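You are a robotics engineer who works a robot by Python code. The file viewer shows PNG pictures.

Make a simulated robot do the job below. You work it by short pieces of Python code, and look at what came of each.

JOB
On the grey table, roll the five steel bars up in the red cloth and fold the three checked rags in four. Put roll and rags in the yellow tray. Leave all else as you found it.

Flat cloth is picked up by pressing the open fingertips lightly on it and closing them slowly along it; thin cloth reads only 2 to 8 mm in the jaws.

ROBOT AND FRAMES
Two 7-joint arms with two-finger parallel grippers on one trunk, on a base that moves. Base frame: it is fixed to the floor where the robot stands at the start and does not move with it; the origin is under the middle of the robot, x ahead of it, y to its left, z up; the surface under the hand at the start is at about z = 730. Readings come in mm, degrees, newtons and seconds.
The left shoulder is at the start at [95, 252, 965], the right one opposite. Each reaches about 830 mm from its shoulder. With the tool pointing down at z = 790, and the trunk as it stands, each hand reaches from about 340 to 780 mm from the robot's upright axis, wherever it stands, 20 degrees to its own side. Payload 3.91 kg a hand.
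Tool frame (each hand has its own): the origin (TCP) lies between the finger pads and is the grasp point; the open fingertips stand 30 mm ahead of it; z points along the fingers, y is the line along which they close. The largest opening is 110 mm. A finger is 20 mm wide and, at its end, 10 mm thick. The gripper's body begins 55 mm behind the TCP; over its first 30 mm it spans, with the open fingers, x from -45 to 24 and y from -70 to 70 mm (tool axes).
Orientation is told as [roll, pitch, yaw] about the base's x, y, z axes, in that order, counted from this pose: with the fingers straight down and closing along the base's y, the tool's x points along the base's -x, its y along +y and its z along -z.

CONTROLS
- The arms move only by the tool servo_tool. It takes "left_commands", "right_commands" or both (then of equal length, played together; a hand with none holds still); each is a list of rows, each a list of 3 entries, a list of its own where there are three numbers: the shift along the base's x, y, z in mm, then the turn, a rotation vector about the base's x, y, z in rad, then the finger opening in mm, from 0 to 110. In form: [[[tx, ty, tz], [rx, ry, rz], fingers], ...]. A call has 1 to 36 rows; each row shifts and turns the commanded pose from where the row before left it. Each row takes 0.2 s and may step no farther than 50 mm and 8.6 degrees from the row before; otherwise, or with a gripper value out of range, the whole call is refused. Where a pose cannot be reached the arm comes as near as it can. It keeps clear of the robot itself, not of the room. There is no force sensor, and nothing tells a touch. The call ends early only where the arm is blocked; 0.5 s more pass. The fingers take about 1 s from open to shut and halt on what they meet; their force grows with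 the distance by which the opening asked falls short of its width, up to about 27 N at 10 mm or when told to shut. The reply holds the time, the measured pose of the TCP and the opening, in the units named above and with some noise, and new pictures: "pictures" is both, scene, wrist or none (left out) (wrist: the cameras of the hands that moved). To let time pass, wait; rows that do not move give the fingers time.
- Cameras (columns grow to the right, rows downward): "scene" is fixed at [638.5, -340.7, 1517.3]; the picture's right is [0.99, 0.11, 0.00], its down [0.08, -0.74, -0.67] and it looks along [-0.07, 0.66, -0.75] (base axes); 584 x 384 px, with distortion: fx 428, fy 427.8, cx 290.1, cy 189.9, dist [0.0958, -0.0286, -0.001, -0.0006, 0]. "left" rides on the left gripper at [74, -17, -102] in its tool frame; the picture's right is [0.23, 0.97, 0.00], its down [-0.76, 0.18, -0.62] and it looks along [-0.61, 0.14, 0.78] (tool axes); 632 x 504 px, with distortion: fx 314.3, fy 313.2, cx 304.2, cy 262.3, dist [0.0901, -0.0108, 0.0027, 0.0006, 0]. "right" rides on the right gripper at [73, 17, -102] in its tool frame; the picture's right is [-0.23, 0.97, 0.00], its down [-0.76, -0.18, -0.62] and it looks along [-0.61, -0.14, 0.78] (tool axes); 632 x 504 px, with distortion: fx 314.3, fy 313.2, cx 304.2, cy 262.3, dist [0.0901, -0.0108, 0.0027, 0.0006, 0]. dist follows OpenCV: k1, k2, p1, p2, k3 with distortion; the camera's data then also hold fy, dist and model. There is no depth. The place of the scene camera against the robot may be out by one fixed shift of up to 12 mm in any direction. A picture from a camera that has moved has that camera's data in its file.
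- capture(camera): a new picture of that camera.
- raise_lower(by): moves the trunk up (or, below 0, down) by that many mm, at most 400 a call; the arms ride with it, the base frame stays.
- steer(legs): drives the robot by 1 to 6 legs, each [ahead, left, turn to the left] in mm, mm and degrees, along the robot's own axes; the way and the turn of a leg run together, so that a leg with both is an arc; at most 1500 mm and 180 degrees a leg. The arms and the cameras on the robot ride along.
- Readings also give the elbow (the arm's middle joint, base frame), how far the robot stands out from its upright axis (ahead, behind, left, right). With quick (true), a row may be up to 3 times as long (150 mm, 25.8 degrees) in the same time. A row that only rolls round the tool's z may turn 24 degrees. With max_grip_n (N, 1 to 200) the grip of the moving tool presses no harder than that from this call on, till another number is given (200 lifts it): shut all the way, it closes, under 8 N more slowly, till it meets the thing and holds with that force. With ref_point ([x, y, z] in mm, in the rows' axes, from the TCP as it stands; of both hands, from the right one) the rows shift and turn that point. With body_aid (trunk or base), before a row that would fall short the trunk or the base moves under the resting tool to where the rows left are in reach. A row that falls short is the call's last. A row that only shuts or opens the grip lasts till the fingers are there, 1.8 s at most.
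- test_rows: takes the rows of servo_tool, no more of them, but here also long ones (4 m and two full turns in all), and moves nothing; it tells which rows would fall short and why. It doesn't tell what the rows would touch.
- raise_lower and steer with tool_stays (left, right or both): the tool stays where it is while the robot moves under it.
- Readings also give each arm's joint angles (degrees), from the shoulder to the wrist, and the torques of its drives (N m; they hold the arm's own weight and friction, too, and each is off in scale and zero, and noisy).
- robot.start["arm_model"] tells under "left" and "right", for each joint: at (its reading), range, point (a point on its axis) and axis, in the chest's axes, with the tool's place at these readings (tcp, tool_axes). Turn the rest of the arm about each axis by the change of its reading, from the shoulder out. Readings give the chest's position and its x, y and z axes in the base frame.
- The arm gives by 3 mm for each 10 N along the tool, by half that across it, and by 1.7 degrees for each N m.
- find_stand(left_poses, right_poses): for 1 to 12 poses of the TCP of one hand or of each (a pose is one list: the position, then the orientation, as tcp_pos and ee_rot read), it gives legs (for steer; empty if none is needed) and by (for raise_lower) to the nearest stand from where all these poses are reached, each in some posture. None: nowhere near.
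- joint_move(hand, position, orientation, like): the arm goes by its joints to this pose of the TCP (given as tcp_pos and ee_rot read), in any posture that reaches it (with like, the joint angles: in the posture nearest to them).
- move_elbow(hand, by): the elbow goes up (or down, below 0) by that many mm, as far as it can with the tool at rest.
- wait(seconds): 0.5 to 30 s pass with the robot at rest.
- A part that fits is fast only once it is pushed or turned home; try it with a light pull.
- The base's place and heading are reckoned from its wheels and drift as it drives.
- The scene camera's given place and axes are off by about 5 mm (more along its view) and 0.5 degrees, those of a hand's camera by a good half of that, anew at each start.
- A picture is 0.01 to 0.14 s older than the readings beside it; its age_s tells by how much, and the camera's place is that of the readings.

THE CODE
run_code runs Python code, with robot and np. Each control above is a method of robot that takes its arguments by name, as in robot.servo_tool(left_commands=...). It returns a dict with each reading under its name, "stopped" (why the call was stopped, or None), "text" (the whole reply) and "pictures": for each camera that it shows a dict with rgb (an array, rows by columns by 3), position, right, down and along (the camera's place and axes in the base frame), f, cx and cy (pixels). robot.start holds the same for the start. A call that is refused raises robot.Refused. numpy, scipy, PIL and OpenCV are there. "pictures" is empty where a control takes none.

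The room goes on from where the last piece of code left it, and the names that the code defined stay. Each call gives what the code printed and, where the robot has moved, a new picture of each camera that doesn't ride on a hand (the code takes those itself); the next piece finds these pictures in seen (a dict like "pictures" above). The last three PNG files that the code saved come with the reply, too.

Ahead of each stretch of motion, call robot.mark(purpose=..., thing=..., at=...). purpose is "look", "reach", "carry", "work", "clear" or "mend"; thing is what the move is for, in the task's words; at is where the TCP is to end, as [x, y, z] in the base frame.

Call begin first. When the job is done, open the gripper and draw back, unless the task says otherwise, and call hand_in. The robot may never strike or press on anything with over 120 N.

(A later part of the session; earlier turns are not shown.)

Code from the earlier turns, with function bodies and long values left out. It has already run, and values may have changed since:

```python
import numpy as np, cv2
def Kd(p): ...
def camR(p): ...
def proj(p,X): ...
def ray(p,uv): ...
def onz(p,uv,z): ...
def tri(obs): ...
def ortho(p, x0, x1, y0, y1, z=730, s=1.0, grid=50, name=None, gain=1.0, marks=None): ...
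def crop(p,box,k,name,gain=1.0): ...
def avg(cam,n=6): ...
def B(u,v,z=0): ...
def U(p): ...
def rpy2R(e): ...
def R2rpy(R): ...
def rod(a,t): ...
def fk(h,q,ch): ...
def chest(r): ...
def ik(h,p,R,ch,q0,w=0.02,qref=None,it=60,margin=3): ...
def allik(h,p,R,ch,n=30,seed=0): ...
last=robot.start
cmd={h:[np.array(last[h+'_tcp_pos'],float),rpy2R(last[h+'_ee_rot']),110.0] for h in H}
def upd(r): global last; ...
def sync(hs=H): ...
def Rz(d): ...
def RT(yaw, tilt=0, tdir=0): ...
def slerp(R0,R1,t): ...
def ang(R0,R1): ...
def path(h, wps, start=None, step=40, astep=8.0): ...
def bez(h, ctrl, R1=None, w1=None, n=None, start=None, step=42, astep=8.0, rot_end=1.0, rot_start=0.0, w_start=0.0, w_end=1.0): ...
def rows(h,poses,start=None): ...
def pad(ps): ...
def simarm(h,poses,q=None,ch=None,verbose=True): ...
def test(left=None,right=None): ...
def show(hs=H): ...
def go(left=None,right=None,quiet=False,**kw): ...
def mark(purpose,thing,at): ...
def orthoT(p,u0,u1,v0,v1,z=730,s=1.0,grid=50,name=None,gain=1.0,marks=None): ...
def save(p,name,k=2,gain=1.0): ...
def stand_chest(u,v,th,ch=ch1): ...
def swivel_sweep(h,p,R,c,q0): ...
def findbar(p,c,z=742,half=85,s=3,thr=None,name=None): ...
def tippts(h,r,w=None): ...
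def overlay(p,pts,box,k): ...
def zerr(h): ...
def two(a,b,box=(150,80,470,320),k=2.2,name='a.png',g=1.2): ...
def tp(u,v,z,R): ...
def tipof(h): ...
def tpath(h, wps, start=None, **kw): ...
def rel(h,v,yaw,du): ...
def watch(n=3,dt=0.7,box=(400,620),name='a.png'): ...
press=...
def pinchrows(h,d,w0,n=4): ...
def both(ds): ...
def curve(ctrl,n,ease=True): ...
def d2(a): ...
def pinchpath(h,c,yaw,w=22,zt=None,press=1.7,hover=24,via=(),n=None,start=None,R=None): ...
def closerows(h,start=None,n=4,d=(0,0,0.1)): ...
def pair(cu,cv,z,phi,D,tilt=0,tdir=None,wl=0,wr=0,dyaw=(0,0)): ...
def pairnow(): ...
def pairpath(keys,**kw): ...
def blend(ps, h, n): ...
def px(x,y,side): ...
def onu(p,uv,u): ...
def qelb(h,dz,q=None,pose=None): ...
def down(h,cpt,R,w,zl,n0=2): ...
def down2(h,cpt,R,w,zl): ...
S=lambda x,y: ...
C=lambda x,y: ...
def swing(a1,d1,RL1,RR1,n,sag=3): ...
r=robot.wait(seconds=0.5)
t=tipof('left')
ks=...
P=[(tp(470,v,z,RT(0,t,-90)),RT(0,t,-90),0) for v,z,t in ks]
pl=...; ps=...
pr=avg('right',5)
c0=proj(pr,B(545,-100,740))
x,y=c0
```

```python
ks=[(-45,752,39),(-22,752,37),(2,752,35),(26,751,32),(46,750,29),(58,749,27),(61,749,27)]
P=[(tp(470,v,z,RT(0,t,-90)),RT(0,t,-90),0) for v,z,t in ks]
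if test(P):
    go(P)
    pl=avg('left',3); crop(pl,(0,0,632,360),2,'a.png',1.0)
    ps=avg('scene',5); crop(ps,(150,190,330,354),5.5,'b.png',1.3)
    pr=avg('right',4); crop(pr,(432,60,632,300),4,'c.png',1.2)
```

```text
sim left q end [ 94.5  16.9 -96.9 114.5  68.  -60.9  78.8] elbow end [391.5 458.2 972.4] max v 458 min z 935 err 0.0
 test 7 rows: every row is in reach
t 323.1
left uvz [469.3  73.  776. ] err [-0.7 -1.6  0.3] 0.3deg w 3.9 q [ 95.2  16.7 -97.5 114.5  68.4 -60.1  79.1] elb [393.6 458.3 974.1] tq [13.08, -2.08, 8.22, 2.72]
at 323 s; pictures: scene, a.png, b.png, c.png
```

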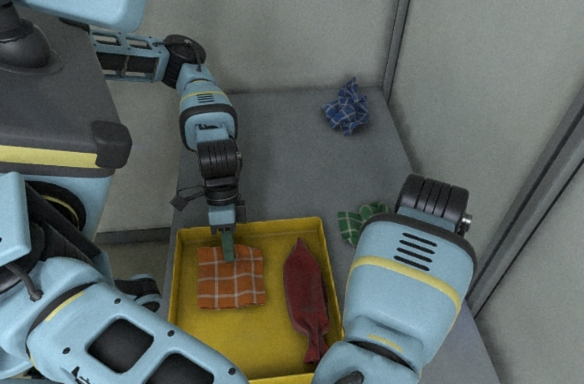

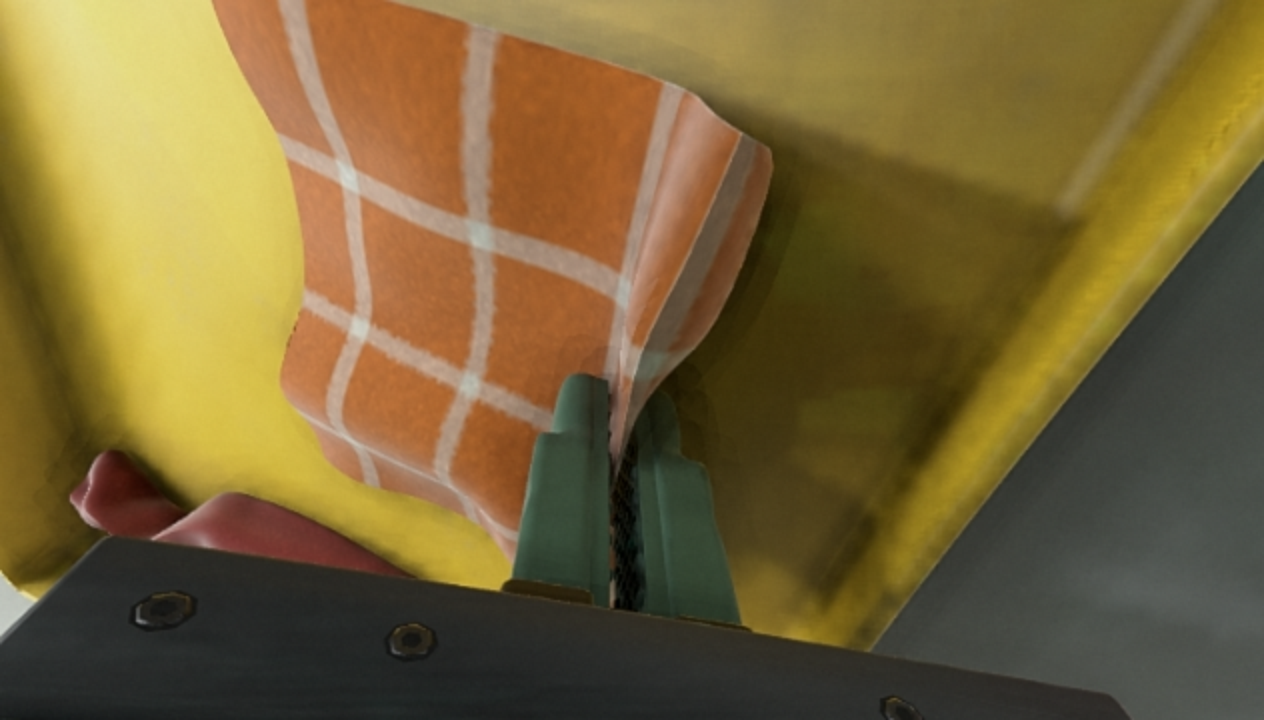

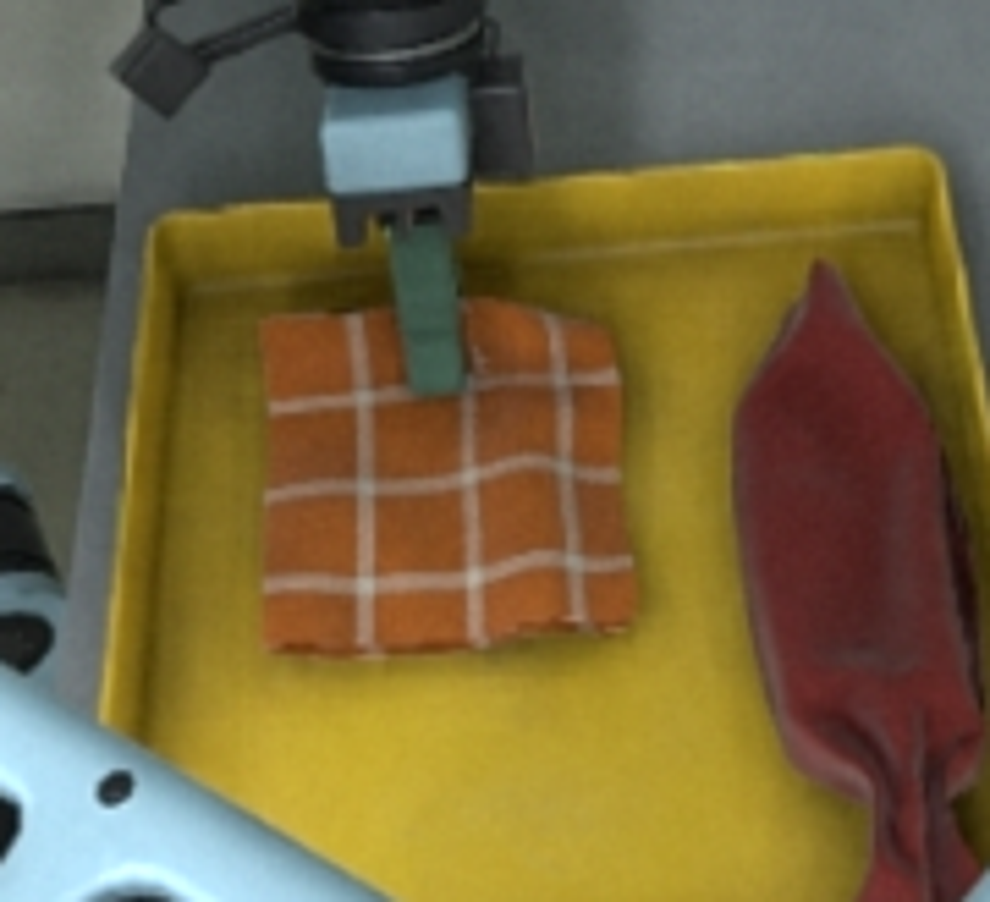

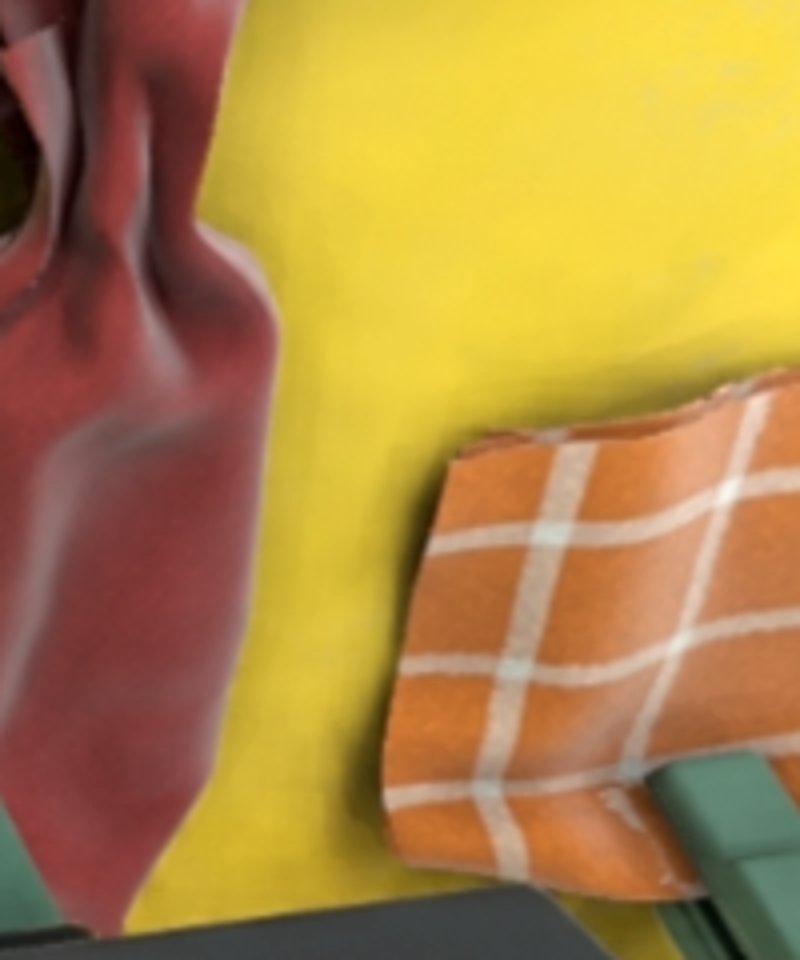

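```python
ks=[(56,760,30),(45,778,34),(32,797,38),(22,810,40),(22,810,40)]
P=[(tp(470,v,z,RT(0,t,-90)),RT(0,t,-90),0) for v,z,t in ks]
mark('look','orange rag, underside',P[-1][0])
go(P)
pl=avg('left',3); crop(pl,(150,0,550,340),3,'a.png',1.3)
ps=avg('scene',5); crop(ps,(150,190,330,354),5.5,'b.png',1.3)
pr=avg('right',4); crop(pr,(432,60,632,300),4,'c.png',1.2)
```

```text
t 324.5
left uvz [469.3  39.1 834. ] err [-0.7 -2.2  1. ] 0.1deg w 3.9 q [ 93.8  17.2 -90.5 117.8  72.5 -54.8  78.2] elb [390.7 459.9 971. ] tq [12.72, -1.72, 8.33, 2.94]
at 324 s; pictures: scene, a.png, b.png, c.png
```

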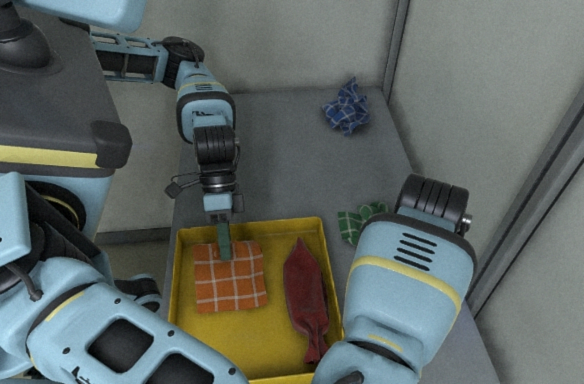

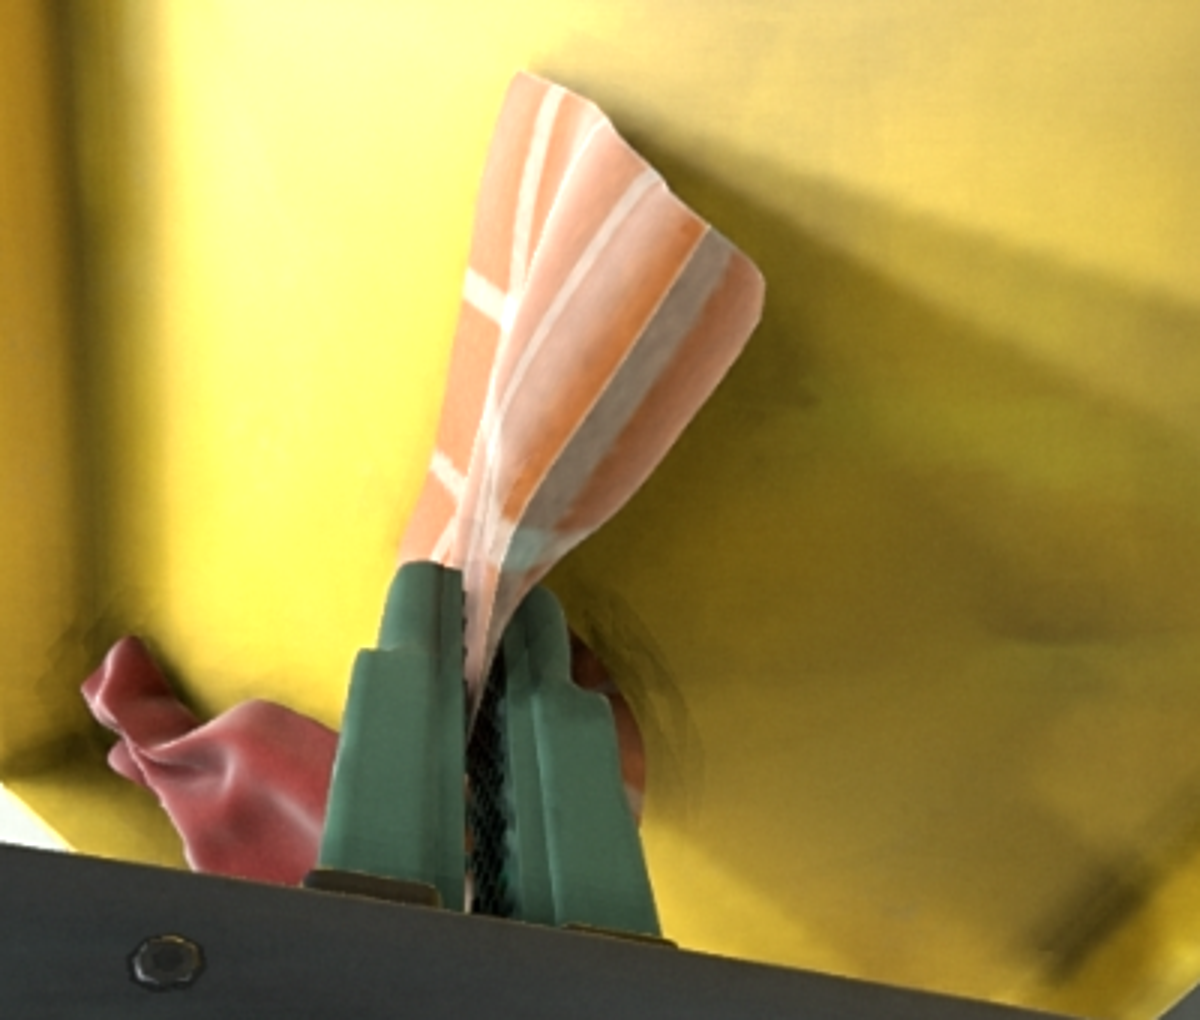

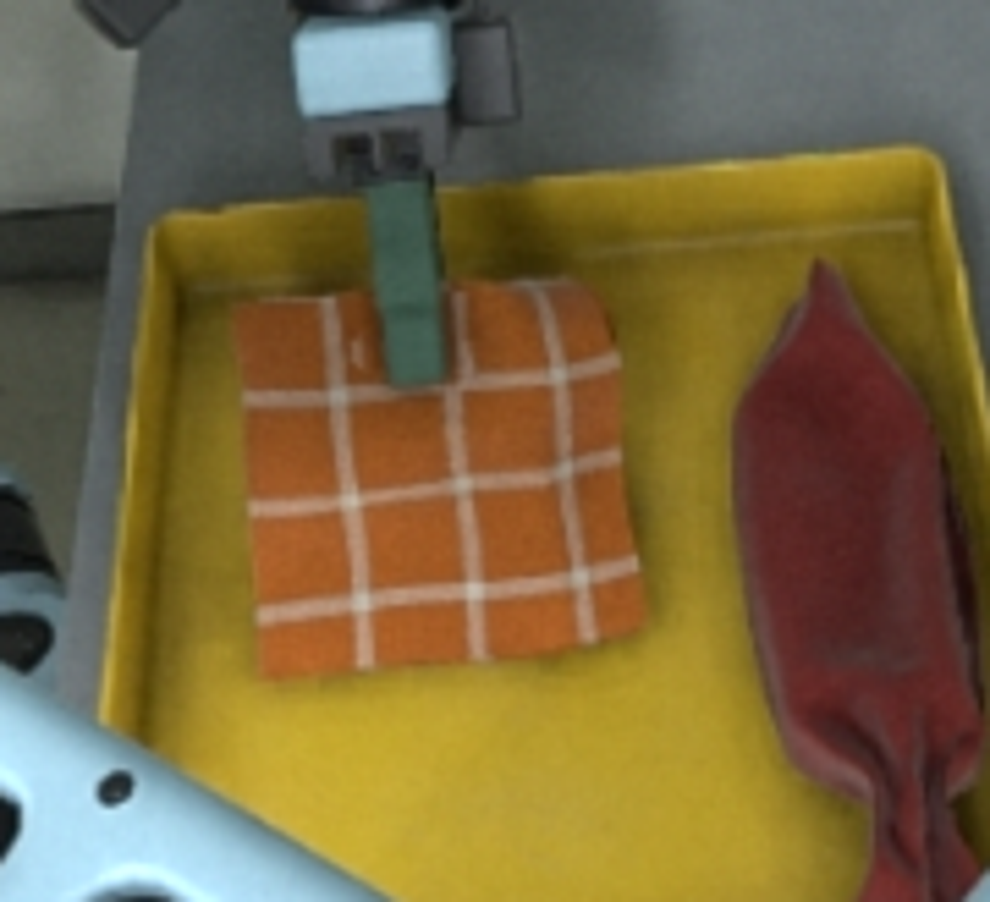

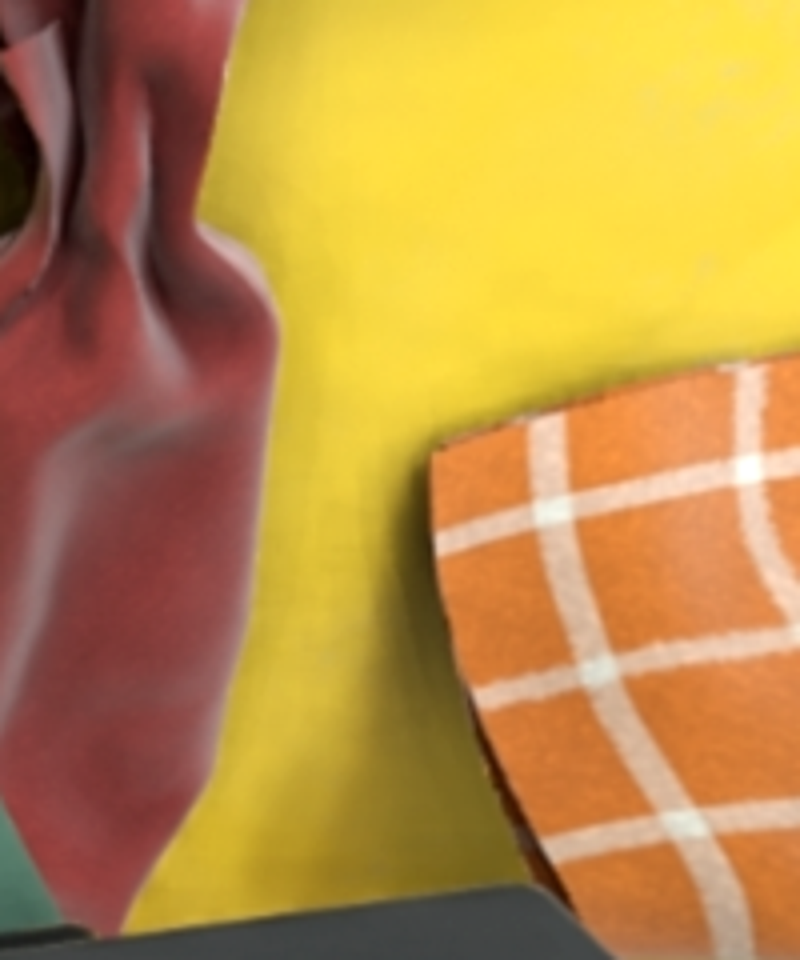

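```python
ks=[(34,796,38,0),(47,778,34,0),(56,764,31,0),(59,758,30,0),(61,759,30,16),(64,761,30,32),(68,766,30,40),(76,782,30,42),(88,804,30,42),(102,830,30,42)]
P=[(tp(470,v,z,RT(0,t,-90)),RT(0,t,-90),w) for v,z,t,w in ks]
mark('carry','orange rag into the yellow tray',P[3][0]); 
L2=bez('left',[B(470,160,900),B(500,290,930),B(520,360,930)],RT(0,30,-90),46,n=8,start=P[-1])
Rr=bez('right',[B(748,-20,925),B(750,110,890),B(750,135,850)],RT(90),52,n=8)
if test(P+L2,[cmd['right']]*len(P)+Rr):
    go(P[:4],quiet=True); mark('clear','orange rag',P[-1][0]); go(P[4:],quiet=True)
    ps0=avg('scene',4); crop(ps0,(150,190,330,354),5.5,'b.png',1.3)
    mark('reach','green rag, near corner',Rr[-1][0]); go(L2,Rr)
    pr=avg('right',4); crop(pr,(0,0,632,360),2,'c.png',1.1); orthoT(pr,680,960,30,230,z=731,s=4,name='a.png',gain=1.2)
```

```text
sim left q end [107.7  54.6 -78.3 109.9 109.5 -77.4  33.1] elbow end [ 251.7  606.1 1073.2] max v 606 min z 970 err 0.1
 sim right q end [ 118.7   18.4 -102.3   72.7   93.4  -78.1  -16.6] elbow end [ 635.2 -144.8 1101.7] max v -145 min z 1102 err 0.0
 test 18 rows: every row is in reach
t 329.8
left uvz [518.9 358.3 930.1] err [-1.1 -1.7  0.1] 0.4deg w 45.6 q [107.8  54.8 -78.8 110.3 109.7 -76.8  33. ] elb [ 250.6  607.  1075.1] tq [13.64, 0.79, 8.71, 0.74]
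right uvz [751.1 135.1 850.5] err [1.1 0.1 0.5] 0.4deg w 51.9 q [ 117.8   18.7 -100.9   72.6   92.3  -78.7  -17. ] elb [ 634.6 -146.1 1097.9] tq [27.84, -0.36, 8.16, -0.6]
at 330 s; pictures: scene, b.png, c.png, a.png
```

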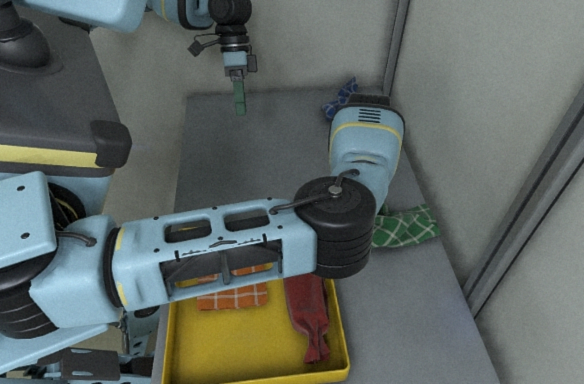

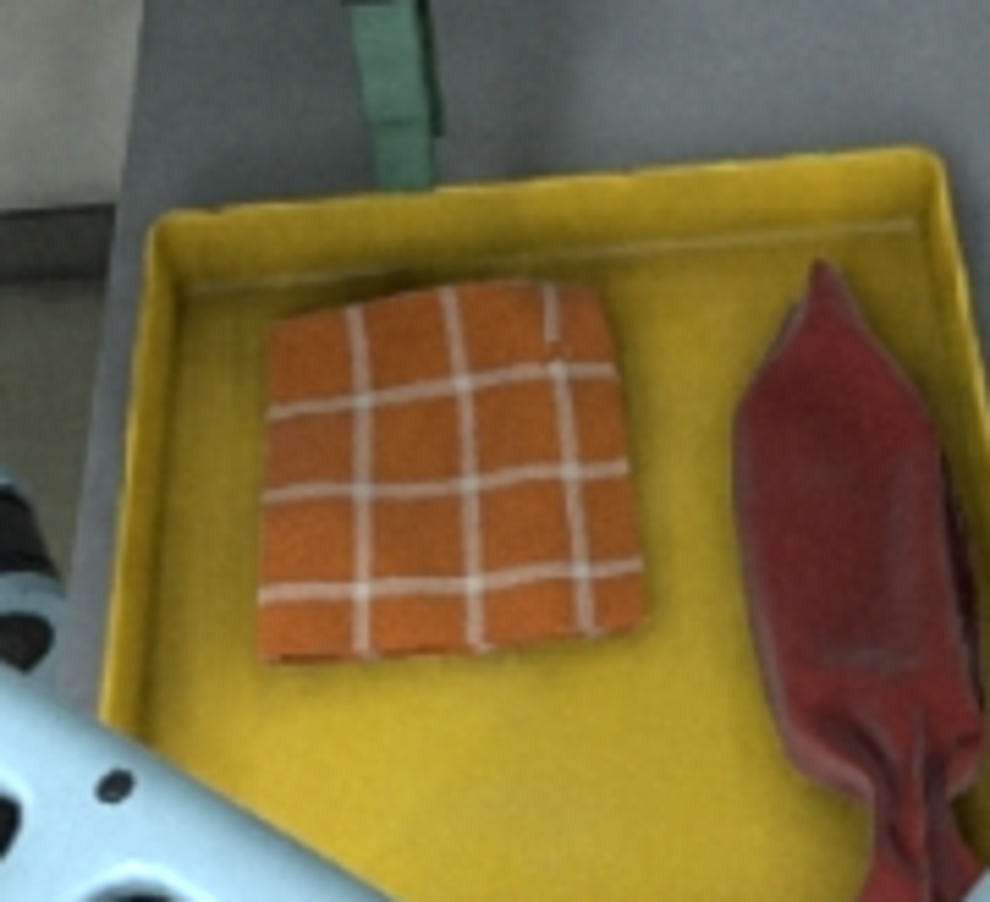

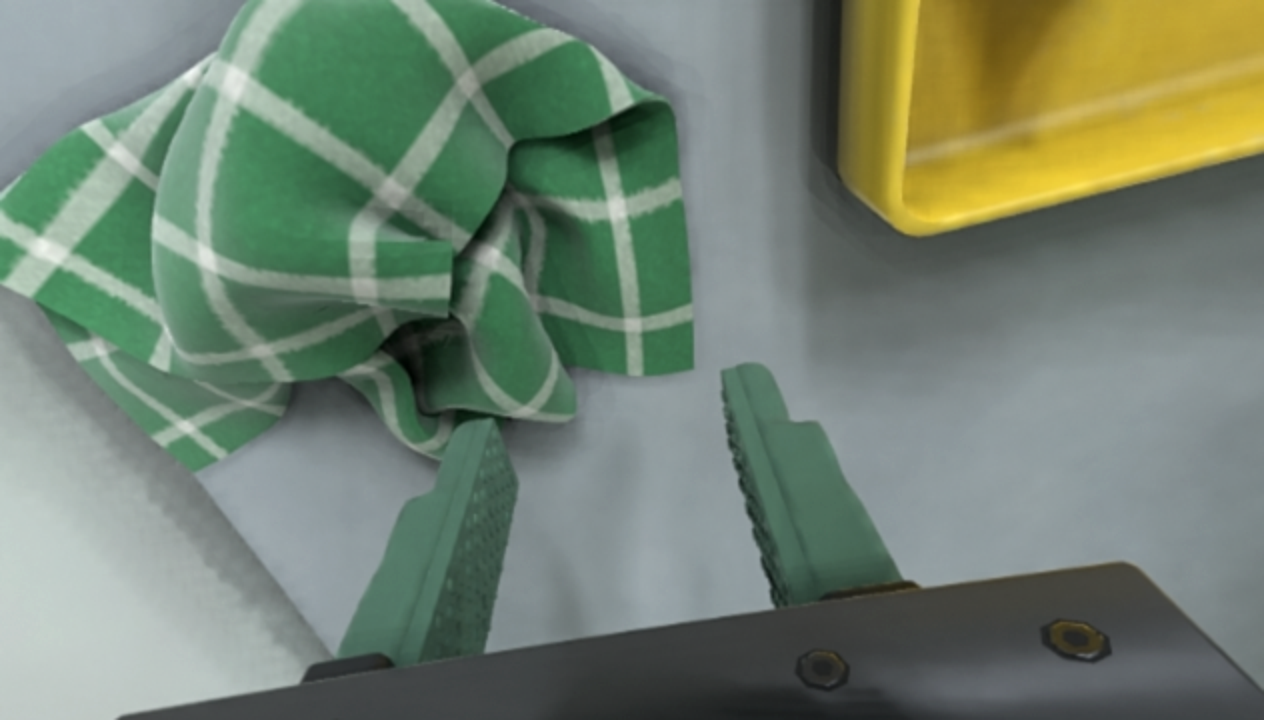

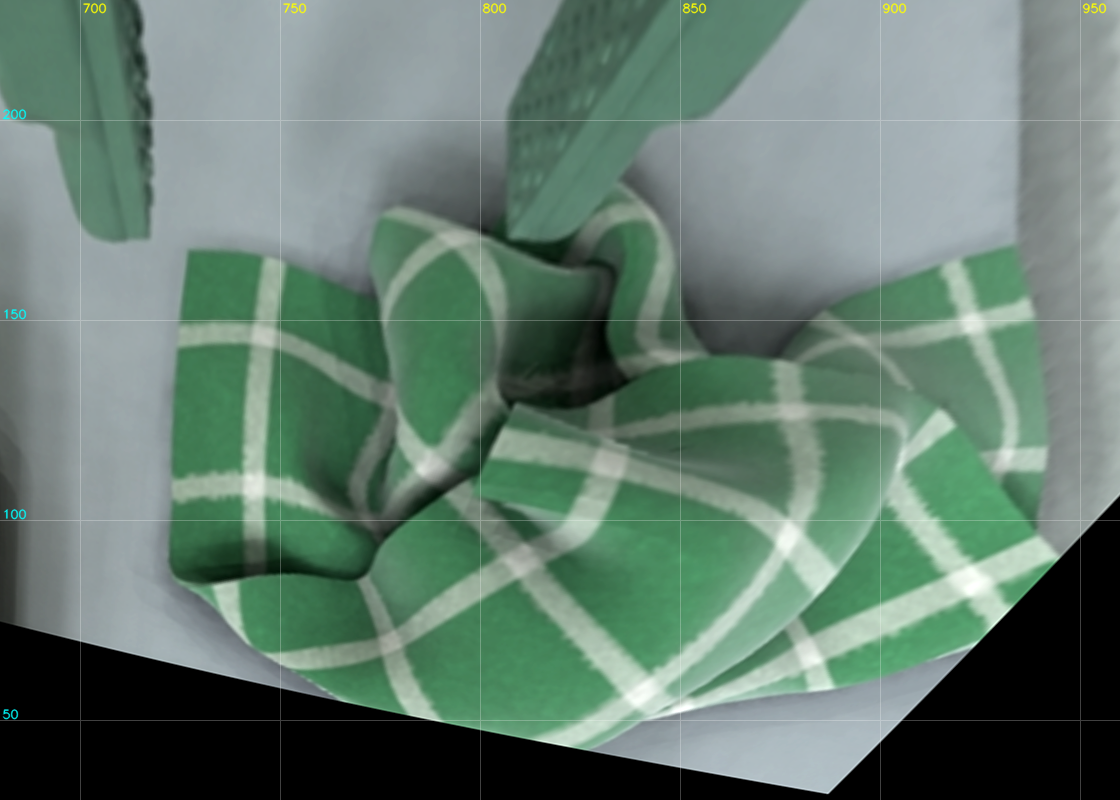

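```python
R=RT(177); cpt=(736,130.5)
Rr=bez('right',[tp(742,133,790,R),tp(*cpt,758,R)],R,52,n=11); Rr.append(Rr[-1])
Rr+=path('right',[(tp(*cpt,738,R),R,52,1),(tp(*cpt,728.0,R),R,52,1),(None,None,52,1)],start=Rr[-1])
mark('reach','green rag, near corner',Rr[-1][0])
if test(None,Rr):
    go(right=Rr); press(['right']); print(zerr('right'))
    go(right=closerows('right',n=7,d=B(-7.5,0.4,-0.3)))
    pr=avg('right',3); crop(pr,(100,20,540,320),2.6,'c.png',1.2)
```

```text
sim right q end [ 109.7   17.4 -104.5   70.7   87.   -70.9 -102.6] elbow end [ 629.3 -140.5 1050.3] max v -141 min z 1050 err 0.1
 test 15 rows: every row is in reach
t 333.0
right uvz [736.8 131.  759.9] err [0.8 0.5 1.9] 0.2deg w 51.9 q [ 109.8   17.2 -104.4   70.4   87.3  -71.1 -102.7] elb [ 628.7 -139.8 1050.9] tq [25.8, -1.11, 7.45, 0.55]
1.8999999999999773
t 334.7
right uvz [728.7 131.4 759.8] err [0.2 0.5 2.1] 0.2deg w 2.7 q [ 109.8   17.6 -104.5   72.3   86.9  -71.1 -101.4] elb [ 629.6 -142.  1051. ] tq [26.0, -0.07, 7.1, 0.7]
at 335 s; pictures: scene, c.png
```

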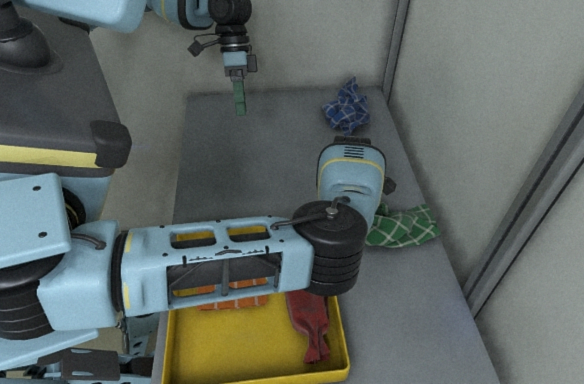

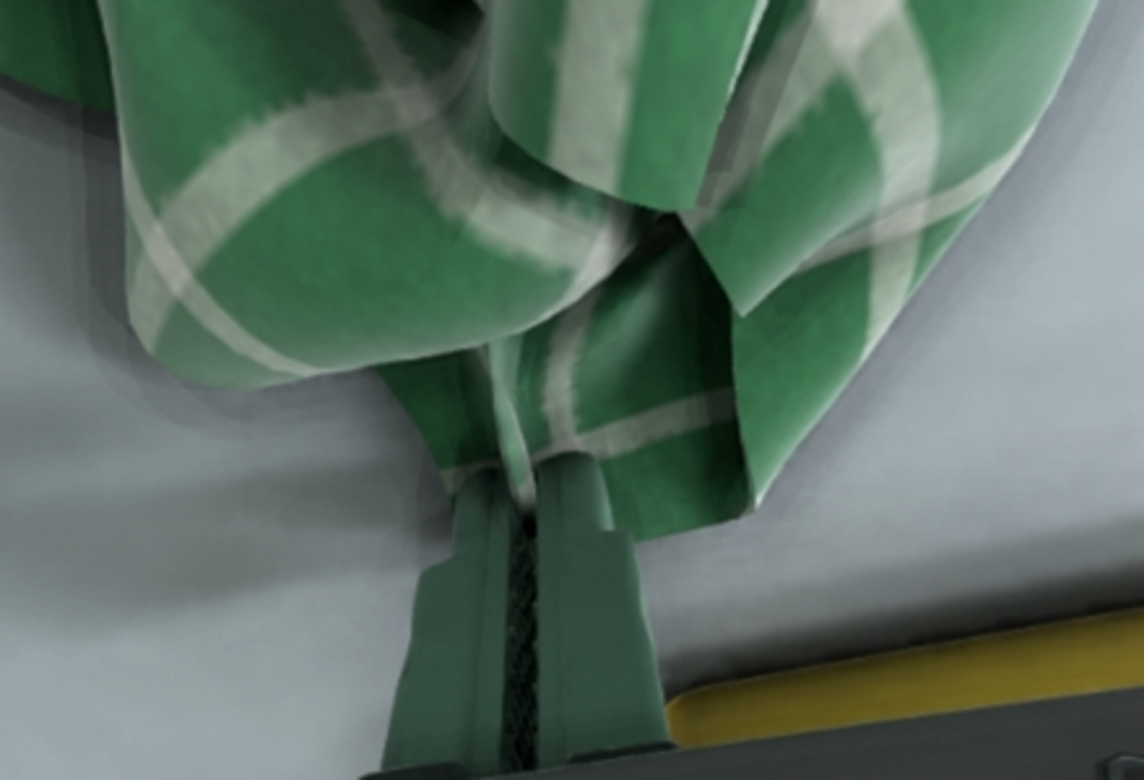

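```python
t0=tipof('right'); n=23
Q=curve([t0,t0+[0,5,120],[735,185,1000],[700,215,1090],[625,215,1090],[610,215,1058]],n)
Q=np.array(Q); print(len(Q),Q[0],Q[-1])
if len(Q)==n+1: Q=Q[1:]
Rr=[]
for i,q_ in enumerate(Q):
    f=(i+1)/n; R=RT(177-180*f,45*np.clip((f-0.35)/0.6,0,1),0); Rr.append((tp(*q_,R),R,0))
print(max(ang(a[1],b[1]) for a,b in zip(Rr[:-1],Rr[1:])))
ok=test(None,Rr)
```

```text
23 [728.5 131.2 734.8] [ 610.  215. 1058.]
8.477285483839966
 sim right q end [148.8   1.8 -98.1 105.5  78.3 -98.8 122.5] elbow end [ 571.2  -64.6 1272.6] max v -65 min z 1054 err 0.1
 test 23 rows: every row is in reach
at 335 s; pictures: scene
```

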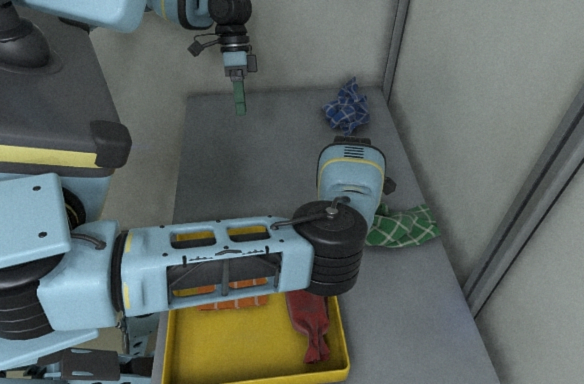

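```python
print(max(np.linalg.norm(a[0]-b[0]) for a,b in zip(Rr[:-1],Rr[1:])))
RL=RT(-90,60,-90)
L=bez('left',[tp(600,380,900,RT(-45,45,-90)),tp(670,380,880,RL)],RL,46,n=14)
L=[cmd['left']]*(len(Rr)-len(L))+L
ok=test(L,Rr); q,E,_=simarm('left',L,verbose=False); print(E[:,1].round(0), [U(x).round(0) for x in fk('left',q,chest(last))[2]])
```

```text
27.933495992959756
 sim left q end [ 97.5  27.2 -62.3  45.3 124.2 -94.1 -94.1] elbow end [ 367.4  513.6 1010.9] max v 606 min z 1009 err 0.1
 sim right q end [148.8   1.8 -98.1 105.5  78.3 -98.8 122.5] elbow end [ 571.2  -64.6 1272.6] max v -65 min z 1054 err 0.1
 test 23 rows: every row is in reach
[606. 606. 606. 606. 606. 606. 606. 606. 606. 606. 605. 604. 602. 599. 595. 591. 585. 578. 569. 559. 547. 532. 514.] [array([ 158.,  229., 1111.]), array([ 135.,  295., 1111.]), array([ 198.,  366., 1078.]), array([ 367.,  514., 1011.]), array([462., 550., 995.]), array([670., 571., 990.]), array([670., 523., 963.])]
at 335 s; pictures: scene
```

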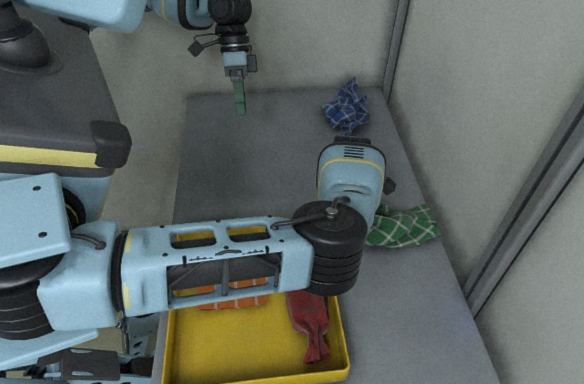

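```python
L=bez('left',[tp(600,365,900,RT(-45,45,-90)),tp(665,362,875,RL)],RL,46,n=16)
L=[cmd['left']]*(len(Rr)-len(L))+L
mark('work','green rag, lift to open it',Rr[-1][0])
if test(L,Rr):
    go(L,Rr,max_grip_n=12)
    r=robot.wait(seconds=1.0); upd(r)
    pl=avg('left',2); ps=avg('scene',3); pr=avg('right',2)
    crop(pl,(0,0,632,380),2,'a.png',1.2); crop(ps,(200,0,400,220),4.5,'b.png',1.3); crop(pr,(0,0,632,380),1.5,'c.png',1.2)
```

```text
sim left q end [ 95.5  28.5 -62.1  51.5 124.1 -90.8 -91.3] elbow end [ 358.8  518.3 1002. ] max v 606 min z 1002 err 0.0
 sim right q end [148.8   1.8 -98.1 105.5  78.3 -98.8 122.5] elbow end [ 571.2  -64.6 1272.6] max v -65 min z 1054 err 0.1
 test 23 rows: every row is in reach
t 339.7
left uvz [664.7 385.3 890.4] err [-0.3 -2.7  0.4] 0.4deg w 45.6 q [ 95.5  28.5 -62.   52.  124.2 -90.8 -91.1] elb [ 358.4  518.1 1001.1] tq [18.67, 1.94, 6.41, 3.03]
right uvz [ 589.8  214.9 1080.2] err [ 1.  -0.1  1. ] 0.1deg w 2.7 q [150.3   1.6 -99.2 105.3  79.5 -97.4 122.5] elb [ 567.1  -65.5 1279.1] tq [19.37, 3.08, 7.74, -3.88]
at 341 s; pictures: scene, a.png, b.png, c.png
```

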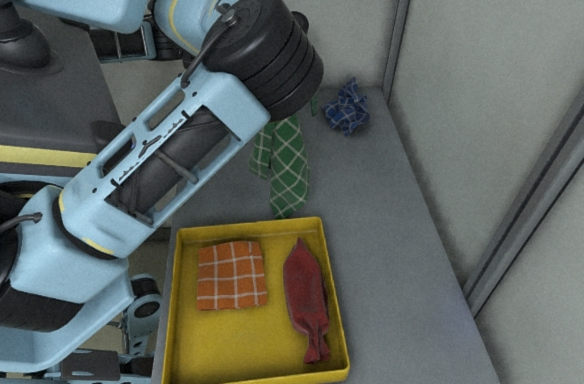

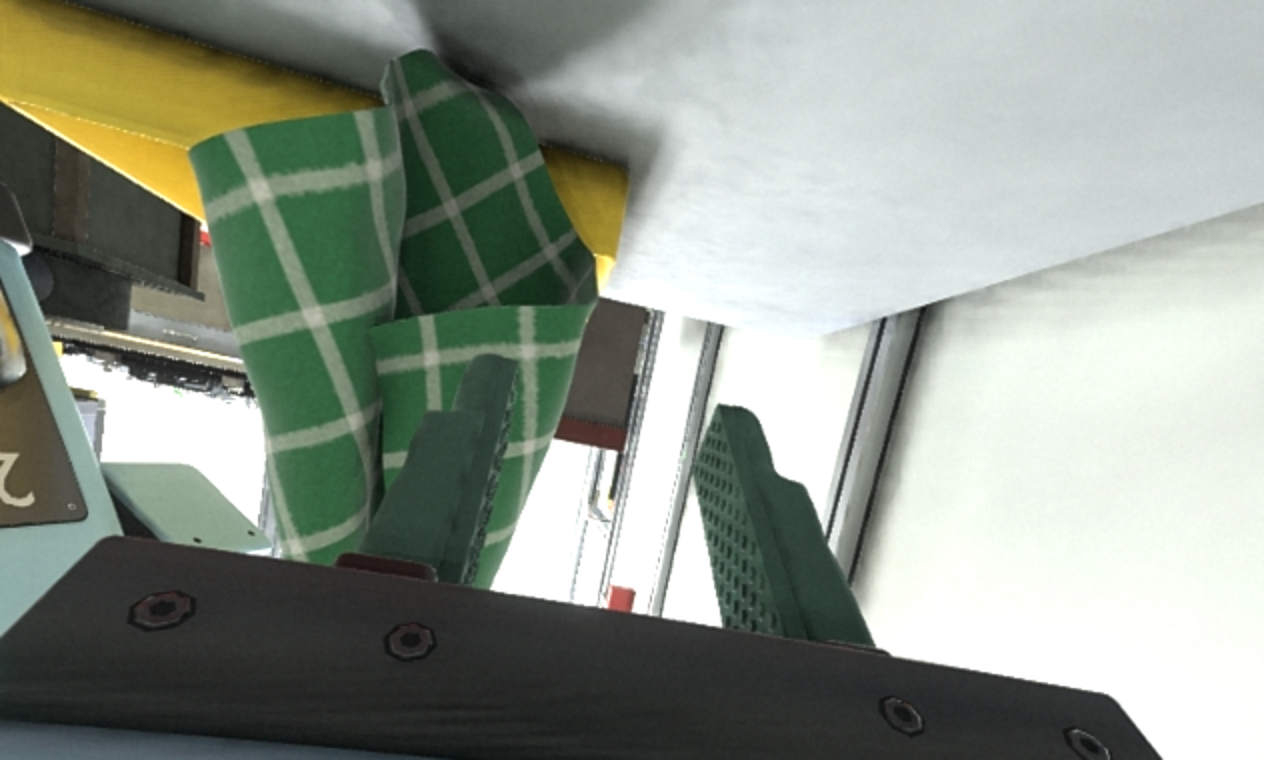

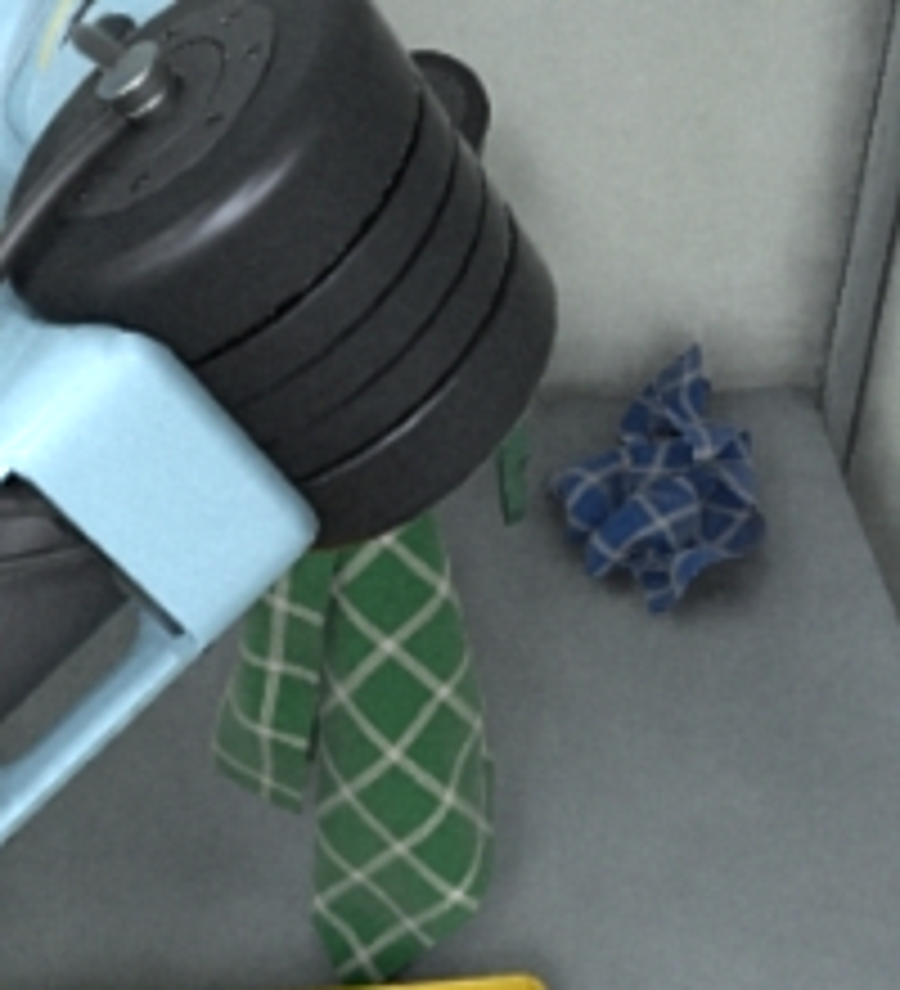

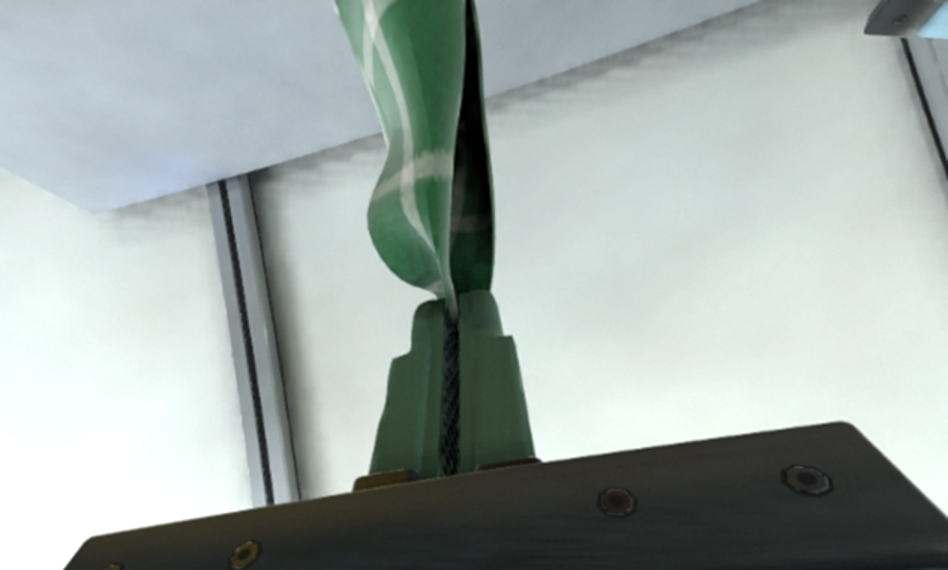

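```python
pl=avg('left',3); ps=avg('scene',6)
crop(pl,(70,10,330,290),4,'a.png',1.4); crop(ps,(235,105,325,225),9,'b.png',1.5)
def ray(p,uv):
    o=U(p['position']); 
    a=onz(p,uv,p['position'][2]-100); d=U(a)-o; d/=np.linalg.norm(d)
    if np.dot(B(*d),p['along'])<0: d=-d
    return o,d
for nm,uv in (('E1c',(186,165)),('E2c',(95,75)),('E1fold',(298,150))):
    o,d=ray(pl,uv); print(nm,[ (o+d*(v-o[1])/d[1]).round(0).tolist() for v in (300,270,240,210)])
print(tipof('right'))
```

```text
Traceback (most recent call last):
  File "code2", line 27, in onz
    v=ray(p,uv); t=(z-p['position'][2])/v[:,2]
  File "code148", line 5, in ray
    a=onz(p,uv,p['position'][2]-100); d=U(a)-o; d/=np.linalg.norm(d)
  File "code2", line 27, in onz
    v=ray(p,uv); t=(z-p['position'][2])/v[:,2]
  File "code148", line 4, in ray
    o=U(p['position']);
RecursionError: maximum recursion depth exceeded
at 342 s; pictures: a.png, b.png
```

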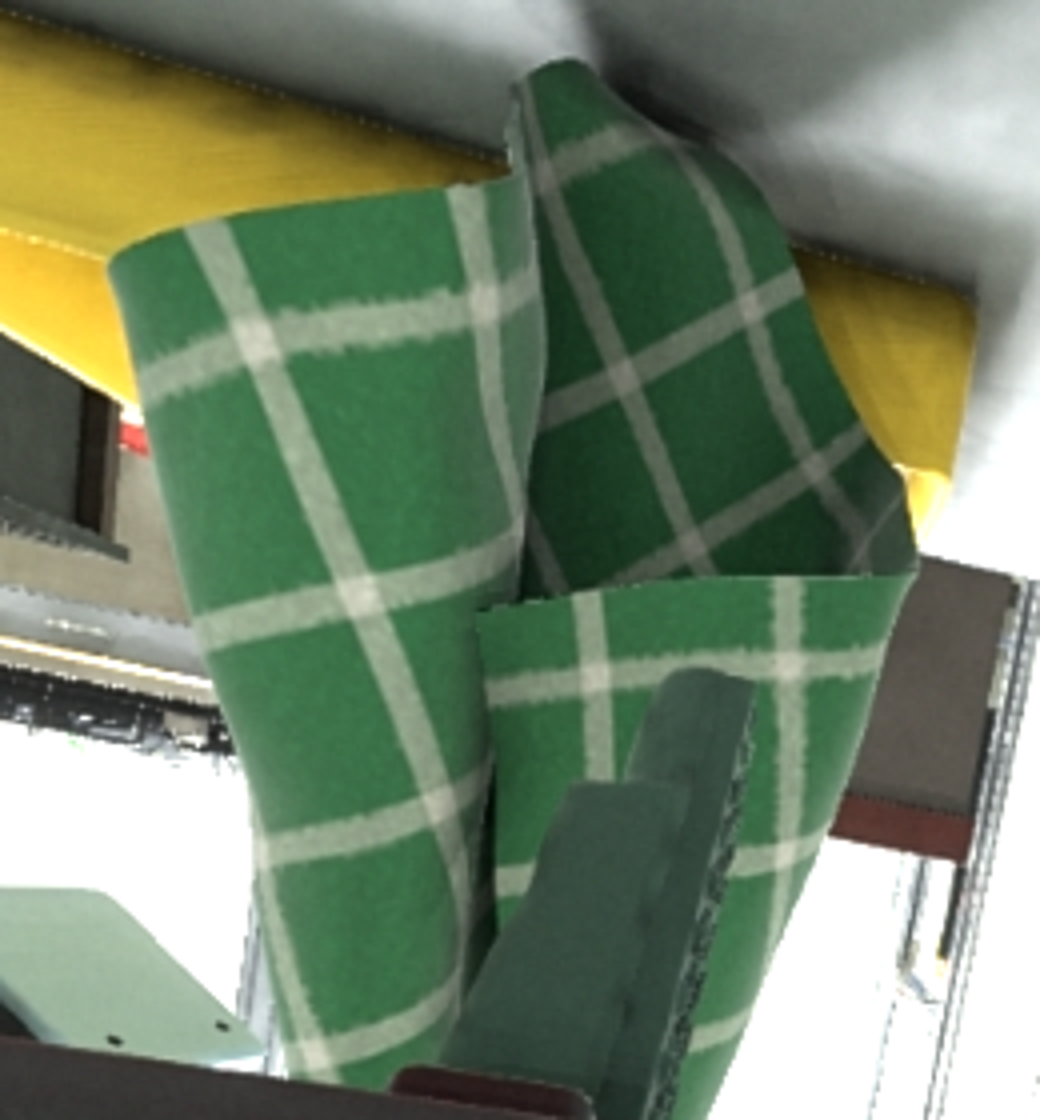

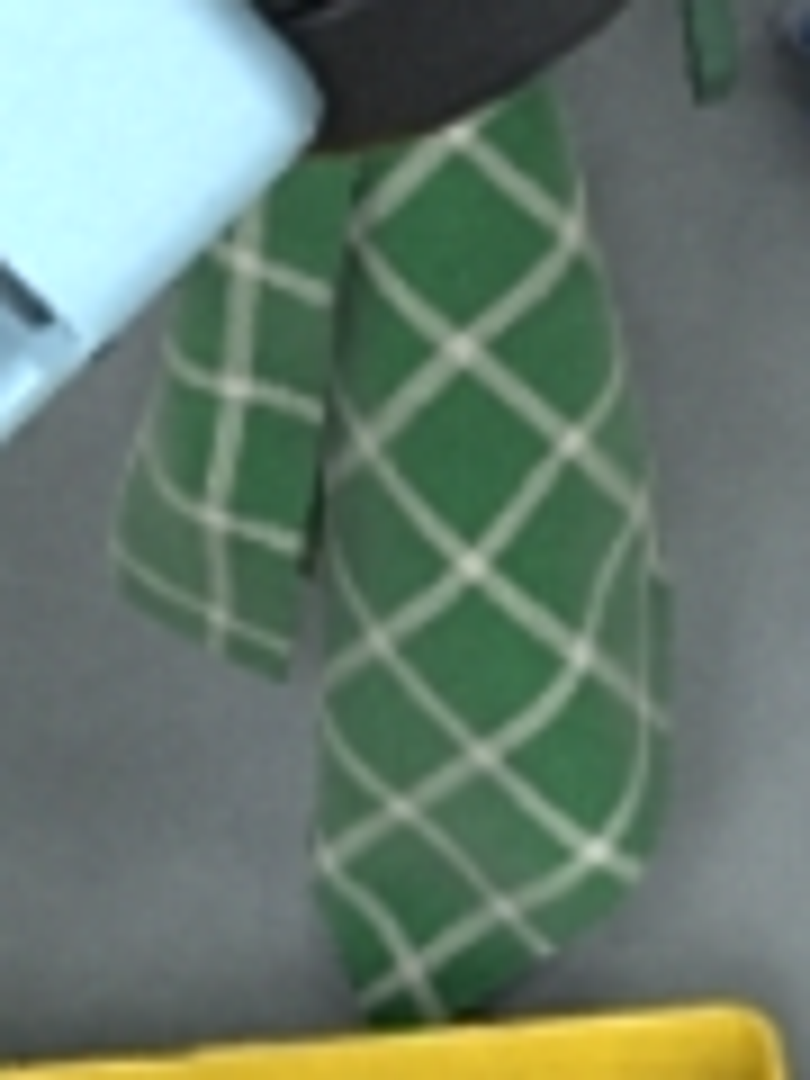

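```python
import linecache
exec(''.join(linecache.getlines('code2')[20:25]))
def rayT(p,uv): return U(p['position']),U(ray(p,uv)[0])
C=lambda x,y:(70+x/4-0.5,10+y/4-0.5); S=lambda x,y:(235+x/9-0.5,105+y/9-0.5)
def pnp(p,obj,img):
    K,d=Kd(p); ok,rv,tv,e=cv2.solvePnPGeneric(np.array([list(o)+[0] for o in obj],float),np.array(img,float),K,d,flags=cv2.SOLVEPNP_IPPE)
    out=[]
    for r_,t_,e_ in zip(rv,tv,e):
        Rm=cv2.Rodrigues(r_)[0]; W=camR(p).T
        out.append((U(p['position']+W@t_.ravel()).round(0),U(W@Rm[:,0]).round(2),U(W@Rm[:,1]).round(2),float(e_[0])))
    return out
# E1 flap: x along the lower edge, y up along E1
for m in (15,21):
    obj=[(0,0),(21,0),(60,0),(0,m),(21,m),(60,m),(0,m+39.3),(60,m+39.3)]
    img=[C(476,610),C(588,593),C(789,577),C(488,693),C(595,675),C(789,662),C(497,883),C(792,856)]
    print(m,pnp(pl,obj,img))
X=tri([(pl,C(108,265)),(ps,S(108,555))]); print('near fold',U(X[0]),X[1])
X=tri([(pl,C(918,570)),(ps,S(668,590))]); print('far fold',U(X[0]),X[1])
o,d=rayT(pl,C(476,610)); print([(o+d*(v-o[1])/d[1]).round(0).tolist() for v in (290,270,250,230)])
o,d=rayT(ps,S(287,682)); print('E2c',[(o+d*(z-o[2])/d[2]).round(0).tolist() for z in (780,800,820)])
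```

```text
15 [(array([581., 245., 853.]), array([ 0.9,  0.2, -0.3]), array([0.2, 0.2, 0.9]), 1.1106591325712458), (array([589., 285., 856.]), array([ 0.8, -0.5, -0.3]), array([ 0.1, -0.4,  0.9]), 1.6493808298185828)]
21 [(array([578., 235., 850.]), array([ 0.9,  0.1, -0.3]), array([0.2, 0.4, 0.9]), 1.4887620145942968), (array([586., 279., 854.]), array([ 0.9, -0.3, -0.3]), array([ 0.1, -0.5,  0.8]), 2.665660069729595)]
near fold [519.  253.9 812.4] [1.6530174308805619, 1.6530174308804382]
far fold [662.6 219.2 821.3] [0.9823205227369484, 0.9823205227369087]
[[591.0, 290.0, 858.0], [586.0, 270.0, 856.0], [581.0, 250.0, 854.0], [576.0, 230.0, 852.0]]
E2c [[564.0, 234.0, 780.0], [564.0, 215.0, 800.0], [564.0, 197.0, 820.0]]
at 342 s; pictures: none, as the robot has not moved
```

```python
R1=RT(70,10,70)
Rr=bez('right',[tp(615,215,1078,slerp(cmd['right'][1],R1,0.5)),tp(620,215,1062,R1)],R1,0,n=11)
mark('work','green rag, open the hanging corner',Rr[-1][0])
if test(None,Rr):
    go(right=Rr); r=robot.wait(seconds=1.0); upd(r)
    pl=avg('left',2); ps=avg('scene',3)
    crop(pl,(0,0,632,380),2,'a.png',1.2); crop(ps,(200,0,400,220),4.5,'b.png',1.3)
```

```text
sim right q end [138.8  13.9 -86.3  88.7 104.7 -89.6  26. ] elbow end [ 612.2 -124.5 1223.3] max v -78 min z 1223 err 0.0
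 test 11 rows: every row is in reach
t 345.1
right uvz [ 617.8  209.9 1092.5] err [-0.4 -0.2  1. ] 0.3deg w 2.7 q [138.3  14.  -85.7  89.  104.2 -89.8  26.2] elb [ 613.5 -124.5 1221.9] tq [25.34, 1.3, 8.44, -1.01]
at 346 s; pictures: scene, a.png, b.png
```

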